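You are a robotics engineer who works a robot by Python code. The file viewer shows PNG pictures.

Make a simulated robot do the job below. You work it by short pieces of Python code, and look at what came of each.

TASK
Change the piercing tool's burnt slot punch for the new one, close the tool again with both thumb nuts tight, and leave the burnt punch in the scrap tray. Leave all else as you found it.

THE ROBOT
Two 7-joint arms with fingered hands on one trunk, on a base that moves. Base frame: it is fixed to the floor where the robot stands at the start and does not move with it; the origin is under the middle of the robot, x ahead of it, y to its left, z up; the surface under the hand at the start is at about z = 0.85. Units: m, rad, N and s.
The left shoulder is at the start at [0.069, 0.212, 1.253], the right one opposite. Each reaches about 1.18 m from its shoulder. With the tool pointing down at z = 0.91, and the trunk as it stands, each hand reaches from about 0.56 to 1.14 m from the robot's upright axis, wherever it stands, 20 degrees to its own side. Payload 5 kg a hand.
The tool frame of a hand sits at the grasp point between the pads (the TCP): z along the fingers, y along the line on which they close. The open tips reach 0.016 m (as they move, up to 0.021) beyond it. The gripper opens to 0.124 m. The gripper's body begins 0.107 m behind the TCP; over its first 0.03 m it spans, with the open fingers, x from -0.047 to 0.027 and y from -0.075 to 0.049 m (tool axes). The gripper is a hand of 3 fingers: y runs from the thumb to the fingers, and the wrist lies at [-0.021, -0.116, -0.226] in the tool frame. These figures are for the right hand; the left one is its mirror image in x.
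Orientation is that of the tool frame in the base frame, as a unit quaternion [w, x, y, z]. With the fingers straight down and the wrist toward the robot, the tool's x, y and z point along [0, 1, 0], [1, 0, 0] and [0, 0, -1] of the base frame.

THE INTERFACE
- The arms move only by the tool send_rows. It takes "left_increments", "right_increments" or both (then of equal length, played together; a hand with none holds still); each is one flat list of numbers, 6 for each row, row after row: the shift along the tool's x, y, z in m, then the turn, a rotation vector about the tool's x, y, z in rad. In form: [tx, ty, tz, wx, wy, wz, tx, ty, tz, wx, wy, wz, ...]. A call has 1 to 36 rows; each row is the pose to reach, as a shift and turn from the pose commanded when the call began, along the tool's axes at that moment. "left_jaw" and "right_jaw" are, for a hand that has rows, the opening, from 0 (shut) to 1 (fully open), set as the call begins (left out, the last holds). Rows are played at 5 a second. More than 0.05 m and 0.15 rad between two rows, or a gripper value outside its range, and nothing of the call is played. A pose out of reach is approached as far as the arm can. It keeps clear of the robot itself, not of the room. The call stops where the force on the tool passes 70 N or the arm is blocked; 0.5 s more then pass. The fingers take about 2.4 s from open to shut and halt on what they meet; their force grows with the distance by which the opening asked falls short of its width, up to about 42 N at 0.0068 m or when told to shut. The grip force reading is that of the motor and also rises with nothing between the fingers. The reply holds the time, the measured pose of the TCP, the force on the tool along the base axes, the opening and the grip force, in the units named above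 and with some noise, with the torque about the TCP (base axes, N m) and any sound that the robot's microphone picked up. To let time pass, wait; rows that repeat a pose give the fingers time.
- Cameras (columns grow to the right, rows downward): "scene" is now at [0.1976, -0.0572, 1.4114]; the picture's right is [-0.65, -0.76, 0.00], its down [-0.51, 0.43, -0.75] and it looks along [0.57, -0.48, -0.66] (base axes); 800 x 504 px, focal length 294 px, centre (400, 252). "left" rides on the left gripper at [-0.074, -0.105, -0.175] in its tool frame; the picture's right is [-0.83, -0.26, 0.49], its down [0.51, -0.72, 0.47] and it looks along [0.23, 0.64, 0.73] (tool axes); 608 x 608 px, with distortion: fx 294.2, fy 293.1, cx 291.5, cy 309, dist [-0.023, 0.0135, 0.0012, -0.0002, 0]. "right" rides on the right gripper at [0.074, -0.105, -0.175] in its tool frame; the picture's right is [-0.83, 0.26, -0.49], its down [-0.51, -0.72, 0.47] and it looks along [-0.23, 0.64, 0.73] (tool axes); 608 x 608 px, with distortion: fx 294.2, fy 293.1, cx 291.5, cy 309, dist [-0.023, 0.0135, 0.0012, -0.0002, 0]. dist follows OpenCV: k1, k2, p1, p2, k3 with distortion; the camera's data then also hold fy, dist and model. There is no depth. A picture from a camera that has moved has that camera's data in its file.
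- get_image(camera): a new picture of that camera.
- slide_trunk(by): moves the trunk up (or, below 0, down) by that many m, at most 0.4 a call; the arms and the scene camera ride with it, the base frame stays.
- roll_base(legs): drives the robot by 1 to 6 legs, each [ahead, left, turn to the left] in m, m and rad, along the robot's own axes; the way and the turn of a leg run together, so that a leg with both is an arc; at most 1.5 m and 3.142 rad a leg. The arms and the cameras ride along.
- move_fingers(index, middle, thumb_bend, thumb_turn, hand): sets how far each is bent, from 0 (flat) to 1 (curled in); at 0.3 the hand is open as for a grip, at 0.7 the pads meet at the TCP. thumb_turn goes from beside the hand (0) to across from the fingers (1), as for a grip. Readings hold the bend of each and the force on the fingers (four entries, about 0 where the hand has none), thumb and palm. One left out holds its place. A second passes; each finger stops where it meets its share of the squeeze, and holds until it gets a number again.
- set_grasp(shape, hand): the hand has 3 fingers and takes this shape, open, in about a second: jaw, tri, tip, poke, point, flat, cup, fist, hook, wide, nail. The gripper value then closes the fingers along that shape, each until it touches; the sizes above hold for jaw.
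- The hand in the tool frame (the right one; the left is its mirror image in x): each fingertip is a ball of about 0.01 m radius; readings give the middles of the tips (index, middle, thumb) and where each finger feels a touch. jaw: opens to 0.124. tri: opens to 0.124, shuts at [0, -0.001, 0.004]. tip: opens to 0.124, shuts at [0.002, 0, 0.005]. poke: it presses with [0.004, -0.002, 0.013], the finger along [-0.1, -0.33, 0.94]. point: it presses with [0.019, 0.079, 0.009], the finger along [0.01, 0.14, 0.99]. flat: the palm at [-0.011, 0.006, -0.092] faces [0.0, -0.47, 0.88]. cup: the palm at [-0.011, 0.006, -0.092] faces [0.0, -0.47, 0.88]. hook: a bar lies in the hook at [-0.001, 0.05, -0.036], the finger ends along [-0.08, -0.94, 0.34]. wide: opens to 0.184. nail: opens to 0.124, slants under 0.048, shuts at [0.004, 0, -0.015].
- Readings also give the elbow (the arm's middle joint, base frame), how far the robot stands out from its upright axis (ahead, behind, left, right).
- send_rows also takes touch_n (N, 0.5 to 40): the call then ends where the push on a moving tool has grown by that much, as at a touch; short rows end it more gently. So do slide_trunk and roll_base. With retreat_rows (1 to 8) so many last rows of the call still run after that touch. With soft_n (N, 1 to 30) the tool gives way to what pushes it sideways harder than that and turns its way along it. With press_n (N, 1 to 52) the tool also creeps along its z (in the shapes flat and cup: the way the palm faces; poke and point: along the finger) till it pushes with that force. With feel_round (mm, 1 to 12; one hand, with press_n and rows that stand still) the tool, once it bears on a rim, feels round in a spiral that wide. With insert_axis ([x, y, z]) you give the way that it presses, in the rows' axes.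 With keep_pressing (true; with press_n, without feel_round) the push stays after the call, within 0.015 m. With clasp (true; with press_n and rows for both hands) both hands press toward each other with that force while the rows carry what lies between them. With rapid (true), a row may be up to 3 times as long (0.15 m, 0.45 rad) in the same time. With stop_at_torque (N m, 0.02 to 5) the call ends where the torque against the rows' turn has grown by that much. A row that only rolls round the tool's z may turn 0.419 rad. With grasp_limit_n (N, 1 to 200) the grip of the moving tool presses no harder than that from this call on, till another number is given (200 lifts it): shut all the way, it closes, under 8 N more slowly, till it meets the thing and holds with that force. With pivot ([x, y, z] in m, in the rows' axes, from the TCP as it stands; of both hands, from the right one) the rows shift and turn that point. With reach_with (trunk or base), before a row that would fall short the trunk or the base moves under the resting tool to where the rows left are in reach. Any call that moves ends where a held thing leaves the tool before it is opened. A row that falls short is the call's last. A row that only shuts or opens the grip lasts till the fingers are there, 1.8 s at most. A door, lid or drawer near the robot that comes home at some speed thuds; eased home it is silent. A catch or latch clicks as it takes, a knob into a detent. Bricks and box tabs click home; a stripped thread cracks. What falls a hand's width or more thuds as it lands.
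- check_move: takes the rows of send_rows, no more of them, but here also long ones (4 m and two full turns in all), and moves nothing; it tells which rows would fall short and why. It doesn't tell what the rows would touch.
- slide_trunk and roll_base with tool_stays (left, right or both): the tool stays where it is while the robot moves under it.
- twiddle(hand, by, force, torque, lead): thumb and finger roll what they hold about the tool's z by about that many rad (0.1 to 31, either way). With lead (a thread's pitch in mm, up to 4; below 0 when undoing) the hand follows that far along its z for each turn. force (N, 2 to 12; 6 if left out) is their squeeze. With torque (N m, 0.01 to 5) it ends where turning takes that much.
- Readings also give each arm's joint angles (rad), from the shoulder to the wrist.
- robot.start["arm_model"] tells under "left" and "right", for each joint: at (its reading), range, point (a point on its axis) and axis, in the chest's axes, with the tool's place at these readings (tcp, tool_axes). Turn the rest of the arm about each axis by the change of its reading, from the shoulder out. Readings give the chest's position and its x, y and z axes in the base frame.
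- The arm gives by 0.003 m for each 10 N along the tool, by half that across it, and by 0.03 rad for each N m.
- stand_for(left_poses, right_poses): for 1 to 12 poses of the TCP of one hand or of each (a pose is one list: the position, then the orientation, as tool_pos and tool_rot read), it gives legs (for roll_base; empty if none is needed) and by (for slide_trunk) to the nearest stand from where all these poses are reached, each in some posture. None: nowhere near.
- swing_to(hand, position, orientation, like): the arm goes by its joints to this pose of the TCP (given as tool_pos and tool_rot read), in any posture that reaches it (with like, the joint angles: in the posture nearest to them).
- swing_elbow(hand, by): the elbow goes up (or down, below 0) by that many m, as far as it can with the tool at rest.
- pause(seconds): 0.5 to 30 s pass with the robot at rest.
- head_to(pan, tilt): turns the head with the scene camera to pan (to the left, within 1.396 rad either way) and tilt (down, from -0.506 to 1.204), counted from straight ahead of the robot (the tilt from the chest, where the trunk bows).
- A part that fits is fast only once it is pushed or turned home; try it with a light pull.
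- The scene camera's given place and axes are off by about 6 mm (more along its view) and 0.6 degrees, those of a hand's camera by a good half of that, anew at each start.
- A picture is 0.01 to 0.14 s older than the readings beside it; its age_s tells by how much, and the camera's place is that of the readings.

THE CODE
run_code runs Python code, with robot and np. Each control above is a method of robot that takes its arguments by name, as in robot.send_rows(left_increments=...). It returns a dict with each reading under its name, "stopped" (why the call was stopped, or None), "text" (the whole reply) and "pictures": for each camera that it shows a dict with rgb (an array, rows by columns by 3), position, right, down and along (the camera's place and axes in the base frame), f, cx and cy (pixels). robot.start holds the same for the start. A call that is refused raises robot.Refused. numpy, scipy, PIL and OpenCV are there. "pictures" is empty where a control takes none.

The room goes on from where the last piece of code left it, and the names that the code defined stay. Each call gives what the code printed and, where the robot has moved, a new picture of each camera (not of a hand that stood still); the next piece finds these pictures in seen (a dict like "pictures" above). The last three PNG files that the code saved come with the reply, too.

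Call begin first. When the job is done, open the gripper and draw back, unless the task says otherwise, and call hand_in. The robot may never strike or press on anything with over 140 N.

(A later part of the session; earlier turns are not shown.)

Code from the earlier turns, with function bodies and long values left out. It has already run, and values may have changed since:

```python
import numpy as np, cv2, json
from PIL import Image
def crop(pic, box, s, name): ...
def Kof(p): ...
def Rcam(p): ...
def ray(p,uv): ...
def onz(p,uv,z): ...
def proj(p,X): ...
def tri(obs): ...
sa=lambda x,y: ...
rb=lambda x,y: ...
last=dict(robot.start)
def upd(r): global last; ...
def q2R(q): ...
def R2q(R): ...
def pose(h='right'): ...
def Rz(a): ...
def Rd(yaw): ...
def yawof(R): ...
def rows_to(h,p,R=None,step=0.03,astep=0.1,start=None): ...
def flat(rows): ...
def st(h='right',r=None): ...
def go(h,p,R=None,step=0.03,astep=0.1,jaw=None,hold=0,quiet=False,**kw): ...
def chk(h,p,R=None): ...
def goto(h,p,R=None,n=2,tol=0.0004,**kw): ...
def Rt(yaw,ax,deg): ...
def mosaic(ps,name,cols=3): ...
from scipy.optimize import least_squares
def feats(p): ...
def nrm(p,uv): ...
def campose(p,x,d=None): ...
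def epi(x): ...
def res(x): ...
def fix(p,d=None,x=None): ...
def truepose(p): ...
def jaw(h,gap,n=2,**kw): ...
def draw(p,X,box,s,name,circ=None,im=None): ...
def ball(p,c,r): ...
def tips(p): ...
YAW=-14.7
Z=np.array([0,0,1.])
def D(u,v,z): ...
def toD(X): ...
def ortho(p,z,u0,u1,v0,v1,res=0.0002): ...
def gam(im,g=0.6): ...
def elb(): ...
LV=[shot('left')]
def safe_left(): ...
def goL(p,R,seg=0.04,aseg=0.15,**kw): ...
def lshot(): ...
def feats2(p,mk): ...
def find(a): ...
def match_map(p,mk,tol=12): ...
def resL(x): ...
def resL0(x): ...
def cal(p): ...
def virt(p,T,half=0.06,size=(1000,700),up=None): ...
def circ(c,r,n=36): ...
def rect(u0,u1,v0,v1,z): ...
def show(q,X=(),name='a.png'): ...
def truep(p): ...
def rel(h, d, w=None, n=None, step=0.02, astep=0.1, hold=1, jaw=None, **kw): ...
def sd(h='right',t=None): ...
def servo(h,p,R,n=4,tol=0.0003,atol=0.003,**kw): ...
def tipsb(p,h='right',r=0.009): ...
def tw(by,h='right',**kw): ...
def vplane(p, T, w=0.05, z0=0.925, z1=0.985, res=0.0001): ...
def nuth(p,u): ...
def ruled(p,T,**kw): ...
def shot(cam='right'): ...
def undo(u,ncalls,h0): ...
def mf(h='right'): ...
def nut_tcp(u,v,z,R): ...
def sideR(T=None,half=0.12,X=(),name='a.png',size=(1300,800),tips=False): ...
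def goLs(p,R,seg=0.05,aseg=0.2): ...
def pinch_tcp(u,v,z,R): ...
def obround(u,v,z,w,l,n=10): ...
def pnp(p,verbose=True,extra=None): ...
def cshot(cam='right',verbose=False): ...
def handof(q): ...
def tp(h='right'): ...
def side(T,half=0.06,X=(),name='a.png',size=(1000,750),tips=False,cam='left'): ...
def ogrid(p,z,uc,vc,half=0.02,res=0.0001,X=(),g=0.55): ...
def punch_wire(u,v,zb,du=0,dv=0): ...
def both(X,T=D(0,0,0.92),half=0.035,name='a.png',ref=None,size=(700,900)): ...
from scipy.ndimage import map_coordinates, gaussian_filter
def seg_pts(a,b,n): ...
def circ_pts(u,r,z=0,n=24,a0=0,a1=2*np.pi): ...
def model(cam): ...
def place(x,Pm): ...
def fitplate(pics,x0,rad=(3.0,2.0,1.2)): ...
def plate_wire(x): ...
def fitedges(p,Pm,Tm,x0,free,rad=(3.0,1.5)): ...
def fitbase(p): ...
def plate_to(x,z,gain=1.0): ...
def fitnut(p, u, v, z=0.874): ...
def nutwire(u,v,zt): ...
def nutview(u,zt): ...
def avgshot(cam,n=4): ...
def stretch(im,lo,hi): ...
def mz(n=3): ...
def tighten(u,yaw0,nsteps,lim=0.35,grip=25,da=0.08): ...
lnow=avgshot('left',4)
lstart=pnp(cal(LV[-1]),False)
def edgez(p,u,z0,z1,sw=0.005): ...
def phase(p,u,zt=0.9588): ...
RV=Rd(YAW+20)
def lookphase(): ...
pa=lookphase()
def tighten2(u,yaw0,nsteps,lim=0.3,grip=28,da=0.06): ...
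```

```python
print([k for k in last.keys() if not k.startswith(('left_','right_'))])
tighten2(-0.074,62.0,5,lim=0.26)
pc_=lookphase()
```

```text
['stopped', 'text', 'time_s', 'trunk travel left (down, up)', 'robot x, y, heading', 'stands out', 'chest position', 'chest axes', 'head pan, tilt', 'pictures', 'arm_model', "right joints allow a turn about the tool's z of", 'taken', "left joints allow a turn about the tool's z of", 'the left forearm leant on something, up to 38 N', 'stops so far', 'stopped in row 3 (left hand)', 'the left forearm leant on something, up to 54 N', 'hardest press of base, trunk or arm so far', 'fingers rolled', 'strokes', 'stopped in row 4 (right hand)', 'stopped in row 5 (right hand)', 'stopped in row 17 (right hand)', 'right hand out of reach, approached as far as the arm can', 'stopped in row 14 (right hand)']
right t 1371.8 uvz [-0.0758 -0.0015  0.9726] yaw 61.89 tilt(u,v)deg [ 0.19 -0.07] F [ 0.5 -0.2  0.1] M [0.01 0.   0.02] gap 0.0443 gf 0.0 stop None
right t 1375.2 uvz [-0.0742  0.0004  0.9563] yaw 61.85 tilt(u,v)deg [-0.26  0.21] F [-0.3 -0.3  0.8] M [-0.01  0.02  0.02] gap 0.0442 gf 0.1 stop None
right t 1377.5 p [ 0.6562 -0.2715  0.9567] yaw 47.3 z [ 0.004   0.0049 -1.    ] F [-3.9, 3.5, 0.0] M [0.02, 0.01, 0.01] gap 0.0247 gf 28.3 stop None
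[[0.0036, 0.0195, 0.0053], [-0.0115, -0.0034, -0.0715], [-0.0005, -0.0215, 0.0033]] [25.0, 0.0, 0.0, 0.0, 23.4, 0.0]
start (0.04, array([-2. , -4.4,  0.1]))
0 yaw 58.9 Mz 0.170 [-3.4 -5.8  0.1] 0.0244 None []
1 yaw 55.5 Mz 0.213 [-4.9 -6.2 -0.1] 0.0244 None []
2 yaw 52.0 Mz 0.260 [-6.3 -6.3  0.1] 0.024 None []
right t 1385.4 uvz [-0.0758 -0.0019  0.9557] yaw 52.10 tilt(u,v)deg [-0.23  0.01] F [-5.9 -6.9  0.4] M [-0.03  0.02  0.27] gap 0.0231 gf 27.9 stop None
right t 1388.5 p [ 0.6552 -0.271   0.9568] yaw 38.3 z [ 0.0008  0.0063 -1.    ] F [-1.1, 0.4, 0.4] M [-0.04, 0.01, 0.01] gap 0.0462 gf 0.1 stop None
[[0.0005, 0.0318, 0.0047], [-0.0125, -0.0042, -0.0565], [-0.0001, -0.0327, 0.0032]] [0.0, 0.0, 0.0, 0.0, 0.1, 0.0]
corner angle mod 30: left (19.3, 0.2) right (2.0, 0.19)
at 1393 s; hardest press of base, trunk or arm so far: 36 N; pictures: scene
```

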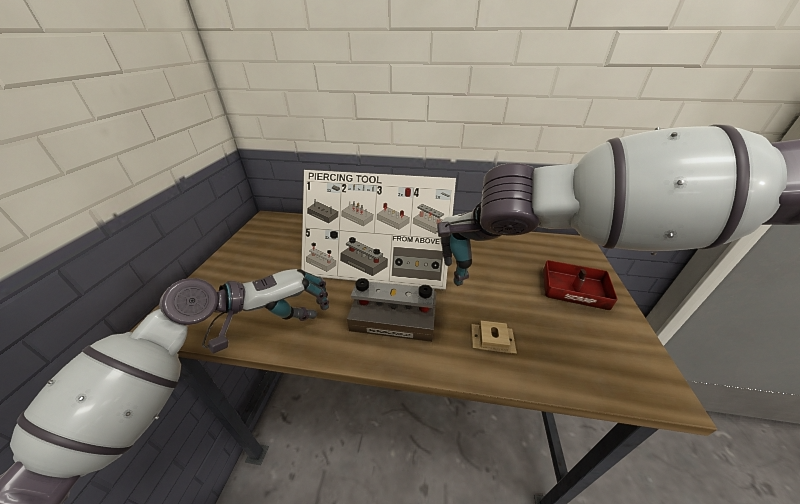

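```python
tighten2(0.074,44.3,4,lim=0.2)
pd_=lookphase()
go('right',D(0.10,0.03,1.03),Rd(YAW),hold=2,quiet=True); upd(robot.pause(seconds=0.5)); fin=avgshot('right',2)
fitbase(fin)
a=gam(ortho(fin,0.938,-0.11,0.11,-0.04,0.04,0.00018)); 
b=virt(avgshot('left',2),D(-0.02,0,0.925),0.1,(a.shape[1],700))['rgb']
Image.fromarray(np.vstack([a,b])).save('a.png')
go('right',D(0.32,-0.08,1.09),Rd(YAW+10),quiet=True)
r=upd(robot.set_grasp(shape='jaw',hand='right')); jaw('right',0.124,n=2,grasp_limit_n=200)
goL(D(-0.18,-0.04,0.99),Rt(YAW-40,'x',-15))
goL(D(-0.17,-0.03,1.08),Rd(YAW-15))
jaw('left',0.124,n=3); upd(robot.pause(seconds=1.0)); elb()
sc=shot('scene'); crop(sc,(270,150,640,400),3.6,'b.png')
```

```text
right t 1395.2 uvz [ 0.0743 -0.0007  0.9708] yaw 43.82 tilt(u,v)deg [-0.13 -0.04] F [ 0.4 -0.4  0.2] M [ 0.01 -0.01  0.01] gap 0.0459 gf 0.2 stop None
right t 1397.4 uvz [0.0747 0.0017 0.9561] yaw 44.42 tilt(u,v)deg [0.29 0.46] F [0.2 0.3 0.4] M [-0.02  0.05  0.  ] gap 0.0459 gf 0.1 stop None
right t 1399.9 p [ 0.6225 -0.4194  0.9566] yaw 29.2 z [ 0.0083 -0.0095 -0.9999] F [3.4, -4.2, 0.1] M [-0.02, -0.03, -0.23] gap 0.0232 gf 28.0 stop None
[[0.0089, 0.02, 0.0052], [-0.0123, -0.0038, -0.0703], [0.0005, -0.0236, 0.0028]] [24.6, 0.0, 0.0, 0.1, 24.8, 0.0]
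start (0.10999999999999999, array([2. , 3.7, 0.1]))
0 yaw 41.4 Mz 0.210 [ 1.9  1.9 -0.1] 0.0221 None []
right t 1403.5 uvz [0.0745 0.0025 0.9554] yaw 41.35 tilt(u,v)deg [0.15 0.42] F [ 1.1  0.5 -0.5] M [0.01 0.04 0.17] gap 0.022 gf 27.7 stop None
right t 1405.4 p [ 0.622  -0.416   0.9565] yaw 26.2 z [ 0.004  -0.0049 -1.    ] F [0.4, 0.6, 0.2] M [-0.02, -0.01, 0.01] gap 0.0429 gf 0.1 stop None
[[0.0003, 0.0313, 0.0051], [-0.0137, -0.0045, -0.0574], [0.0002, -0.032, 0.0038]] [0.0, 0.0, 0.1, 0.0, 0.0, 0.1]
corner angle mod 30: left (19.3, 0.19) right (3.2, 0.2)
base u,v mm [0.32 0.16] yaw 0.01 44 0.1
right t 1414.3 p [ 0.4805 -0.634   1.0918] yaw -4.6 z [-0.0069  0.0045 -1.    ] F [0.1, 1.5, -0.7] M [0.0, -0.02, 0.03] gap 0.1185 gf 0.1 stop None
[[0.0091, 0.0711, 0.0039], [-0.0165, 0.072, 0.0041], [0.0002, -0.0715, 0.0013]] [0.0, 0.1, 0.0, 0.0, 0.0, 0.0]
left t 1416.9 p [ 0.6453 -0.1598  0.9895] yaw -54.3 z [ 0.1546 -0.2084 -0.9657] F [-0.9, -0.1, 1.2] M [0.01, 0.0, -0.03] gap 0.0114 gf 0.1 stop None
L elbow [-0.4448 -0.5333  0.9852] [1.082, 0.726, -0.492, 1.927, 1.234, -1.175, -0.246]
left t 1420.4 p [ 0.6522 -0.1748  1.0788] yaw -29.5 z [-0.0027  0.0007 -1.    ] F [1.1, 0.6, 0.4] M [-0.01, -0.01, 0.06] gap 0.0114 gf 0.0 stop None
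L elbow [-0.4285 -0.4287  1.0489] [1.377, 0.62, -0.621, 1.955, 0.951, -1.623, 0.36]
left t 1426.0 p [ 0.6522 -0.1747  1.0789] yaw -29.6 z [-0.002   0.0035 -1.    ] F [-0.1, 0.9, 0.0] M [0.02, -0.01, -0.03] gap 0.1176 gf 0.1 stop None
[[-0.0102, 0.0707, 0.0034], [0.0166, 0.0725, 0.0053], [-0.0003, -0.0721, 0.0022]] [0.0, 0.1, 0.0, 0.1, 0.0, 0.1]
elbows (u,v,z): L [-0.4285 -0.4287  1.0489] R [ 0.755  -0.3918  1.3001] qL [1.377, 0.62, -0.621, 1.955, 0.951, -1.623, 0.358] qR [-0.541, 1.691, 1.101, 2.388, 1.148, -1.267, 1.079]
at 1427 s; hardest press of base, trunk or arm so far: 36 N; pictures: scene, right, left, a.png, b.png
```

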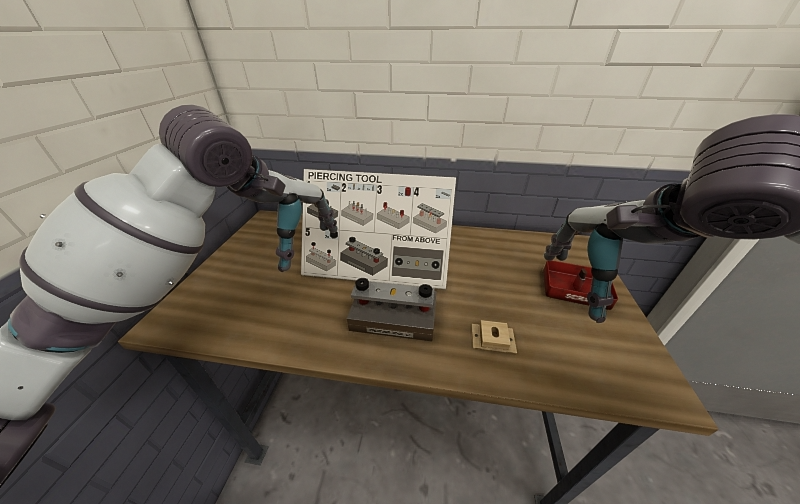

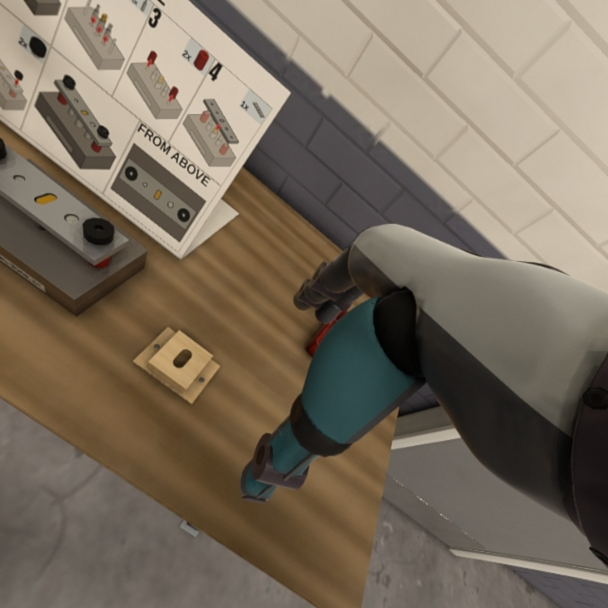

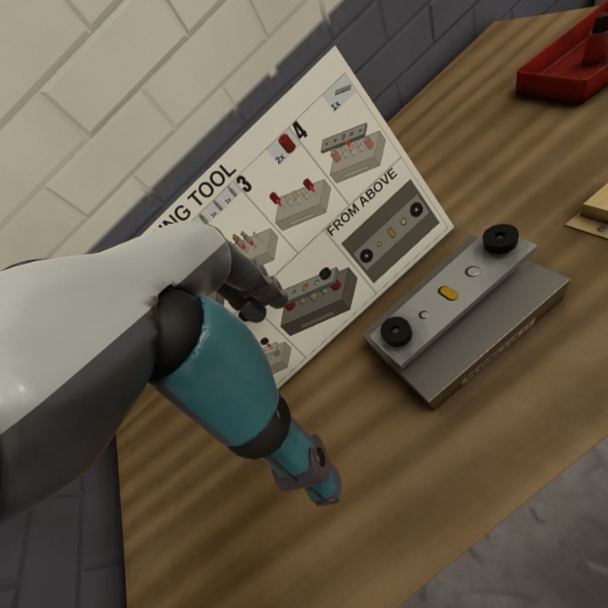

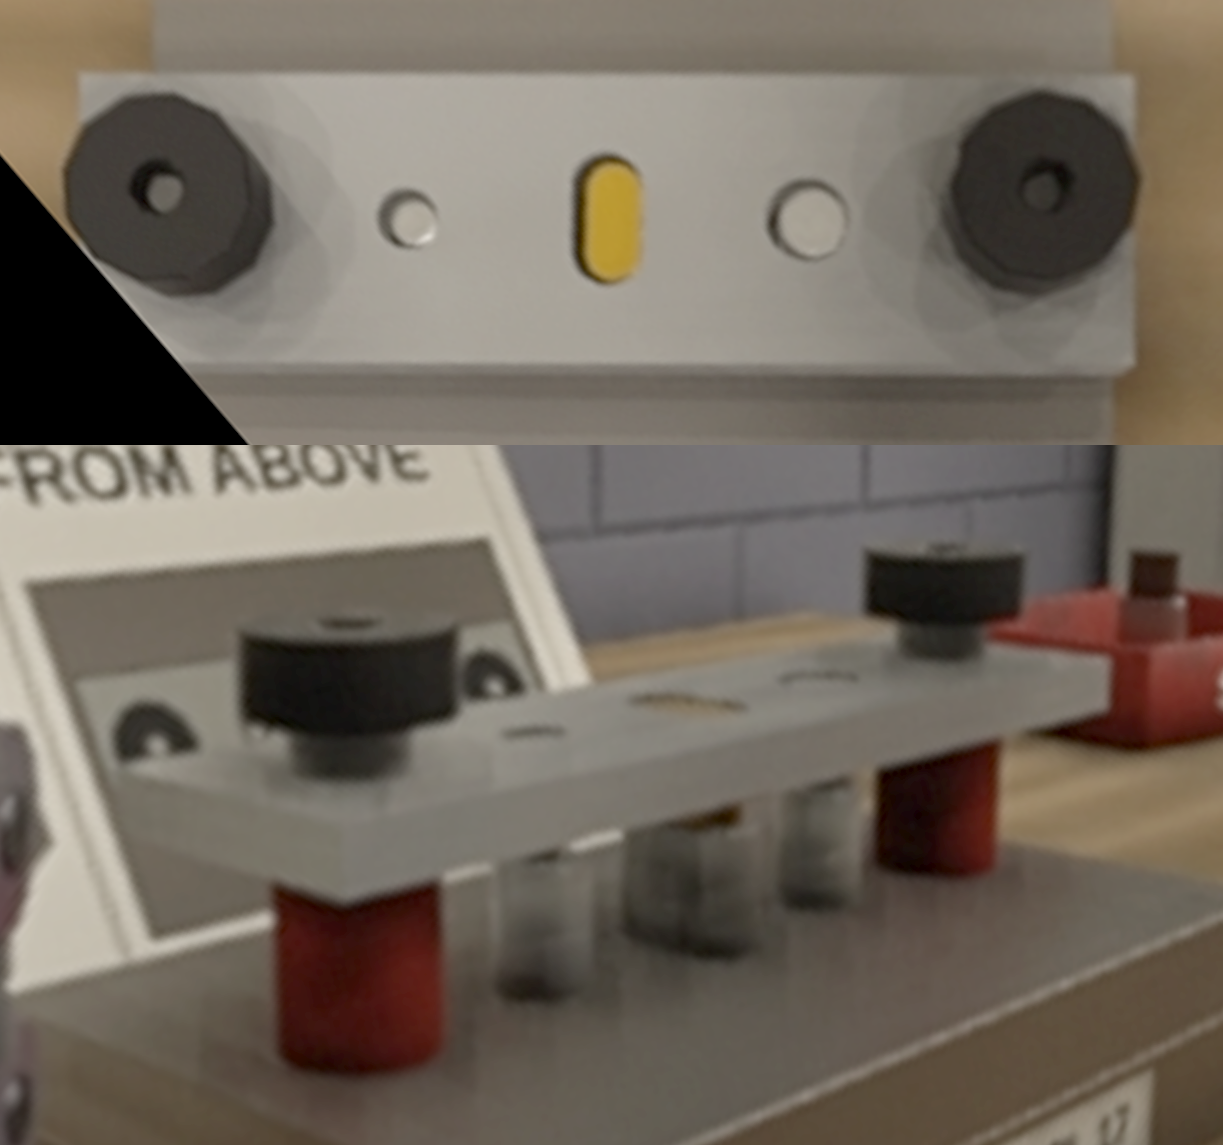

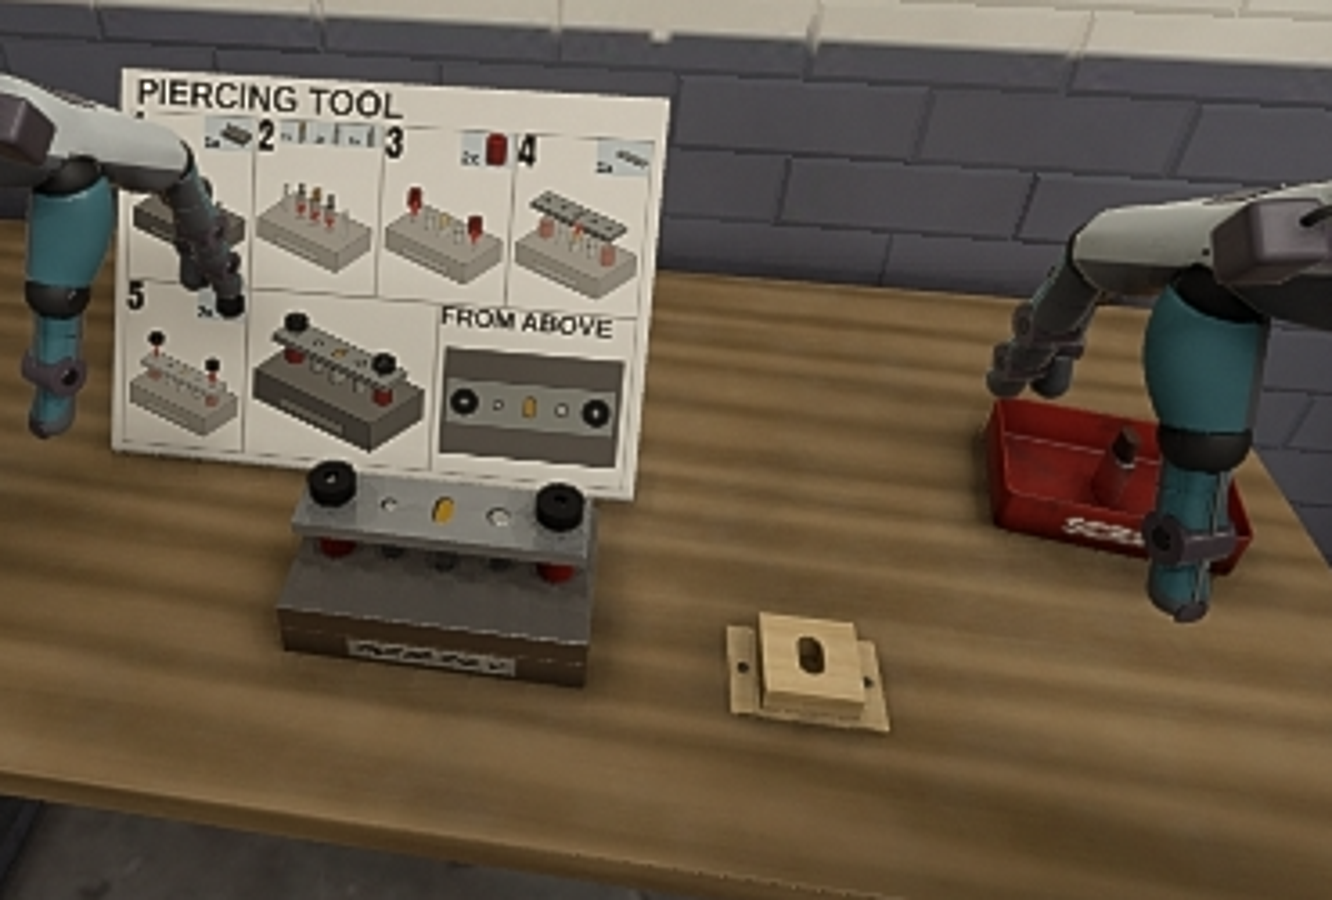

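Request:
hand_in()

```text
Handed in.
```

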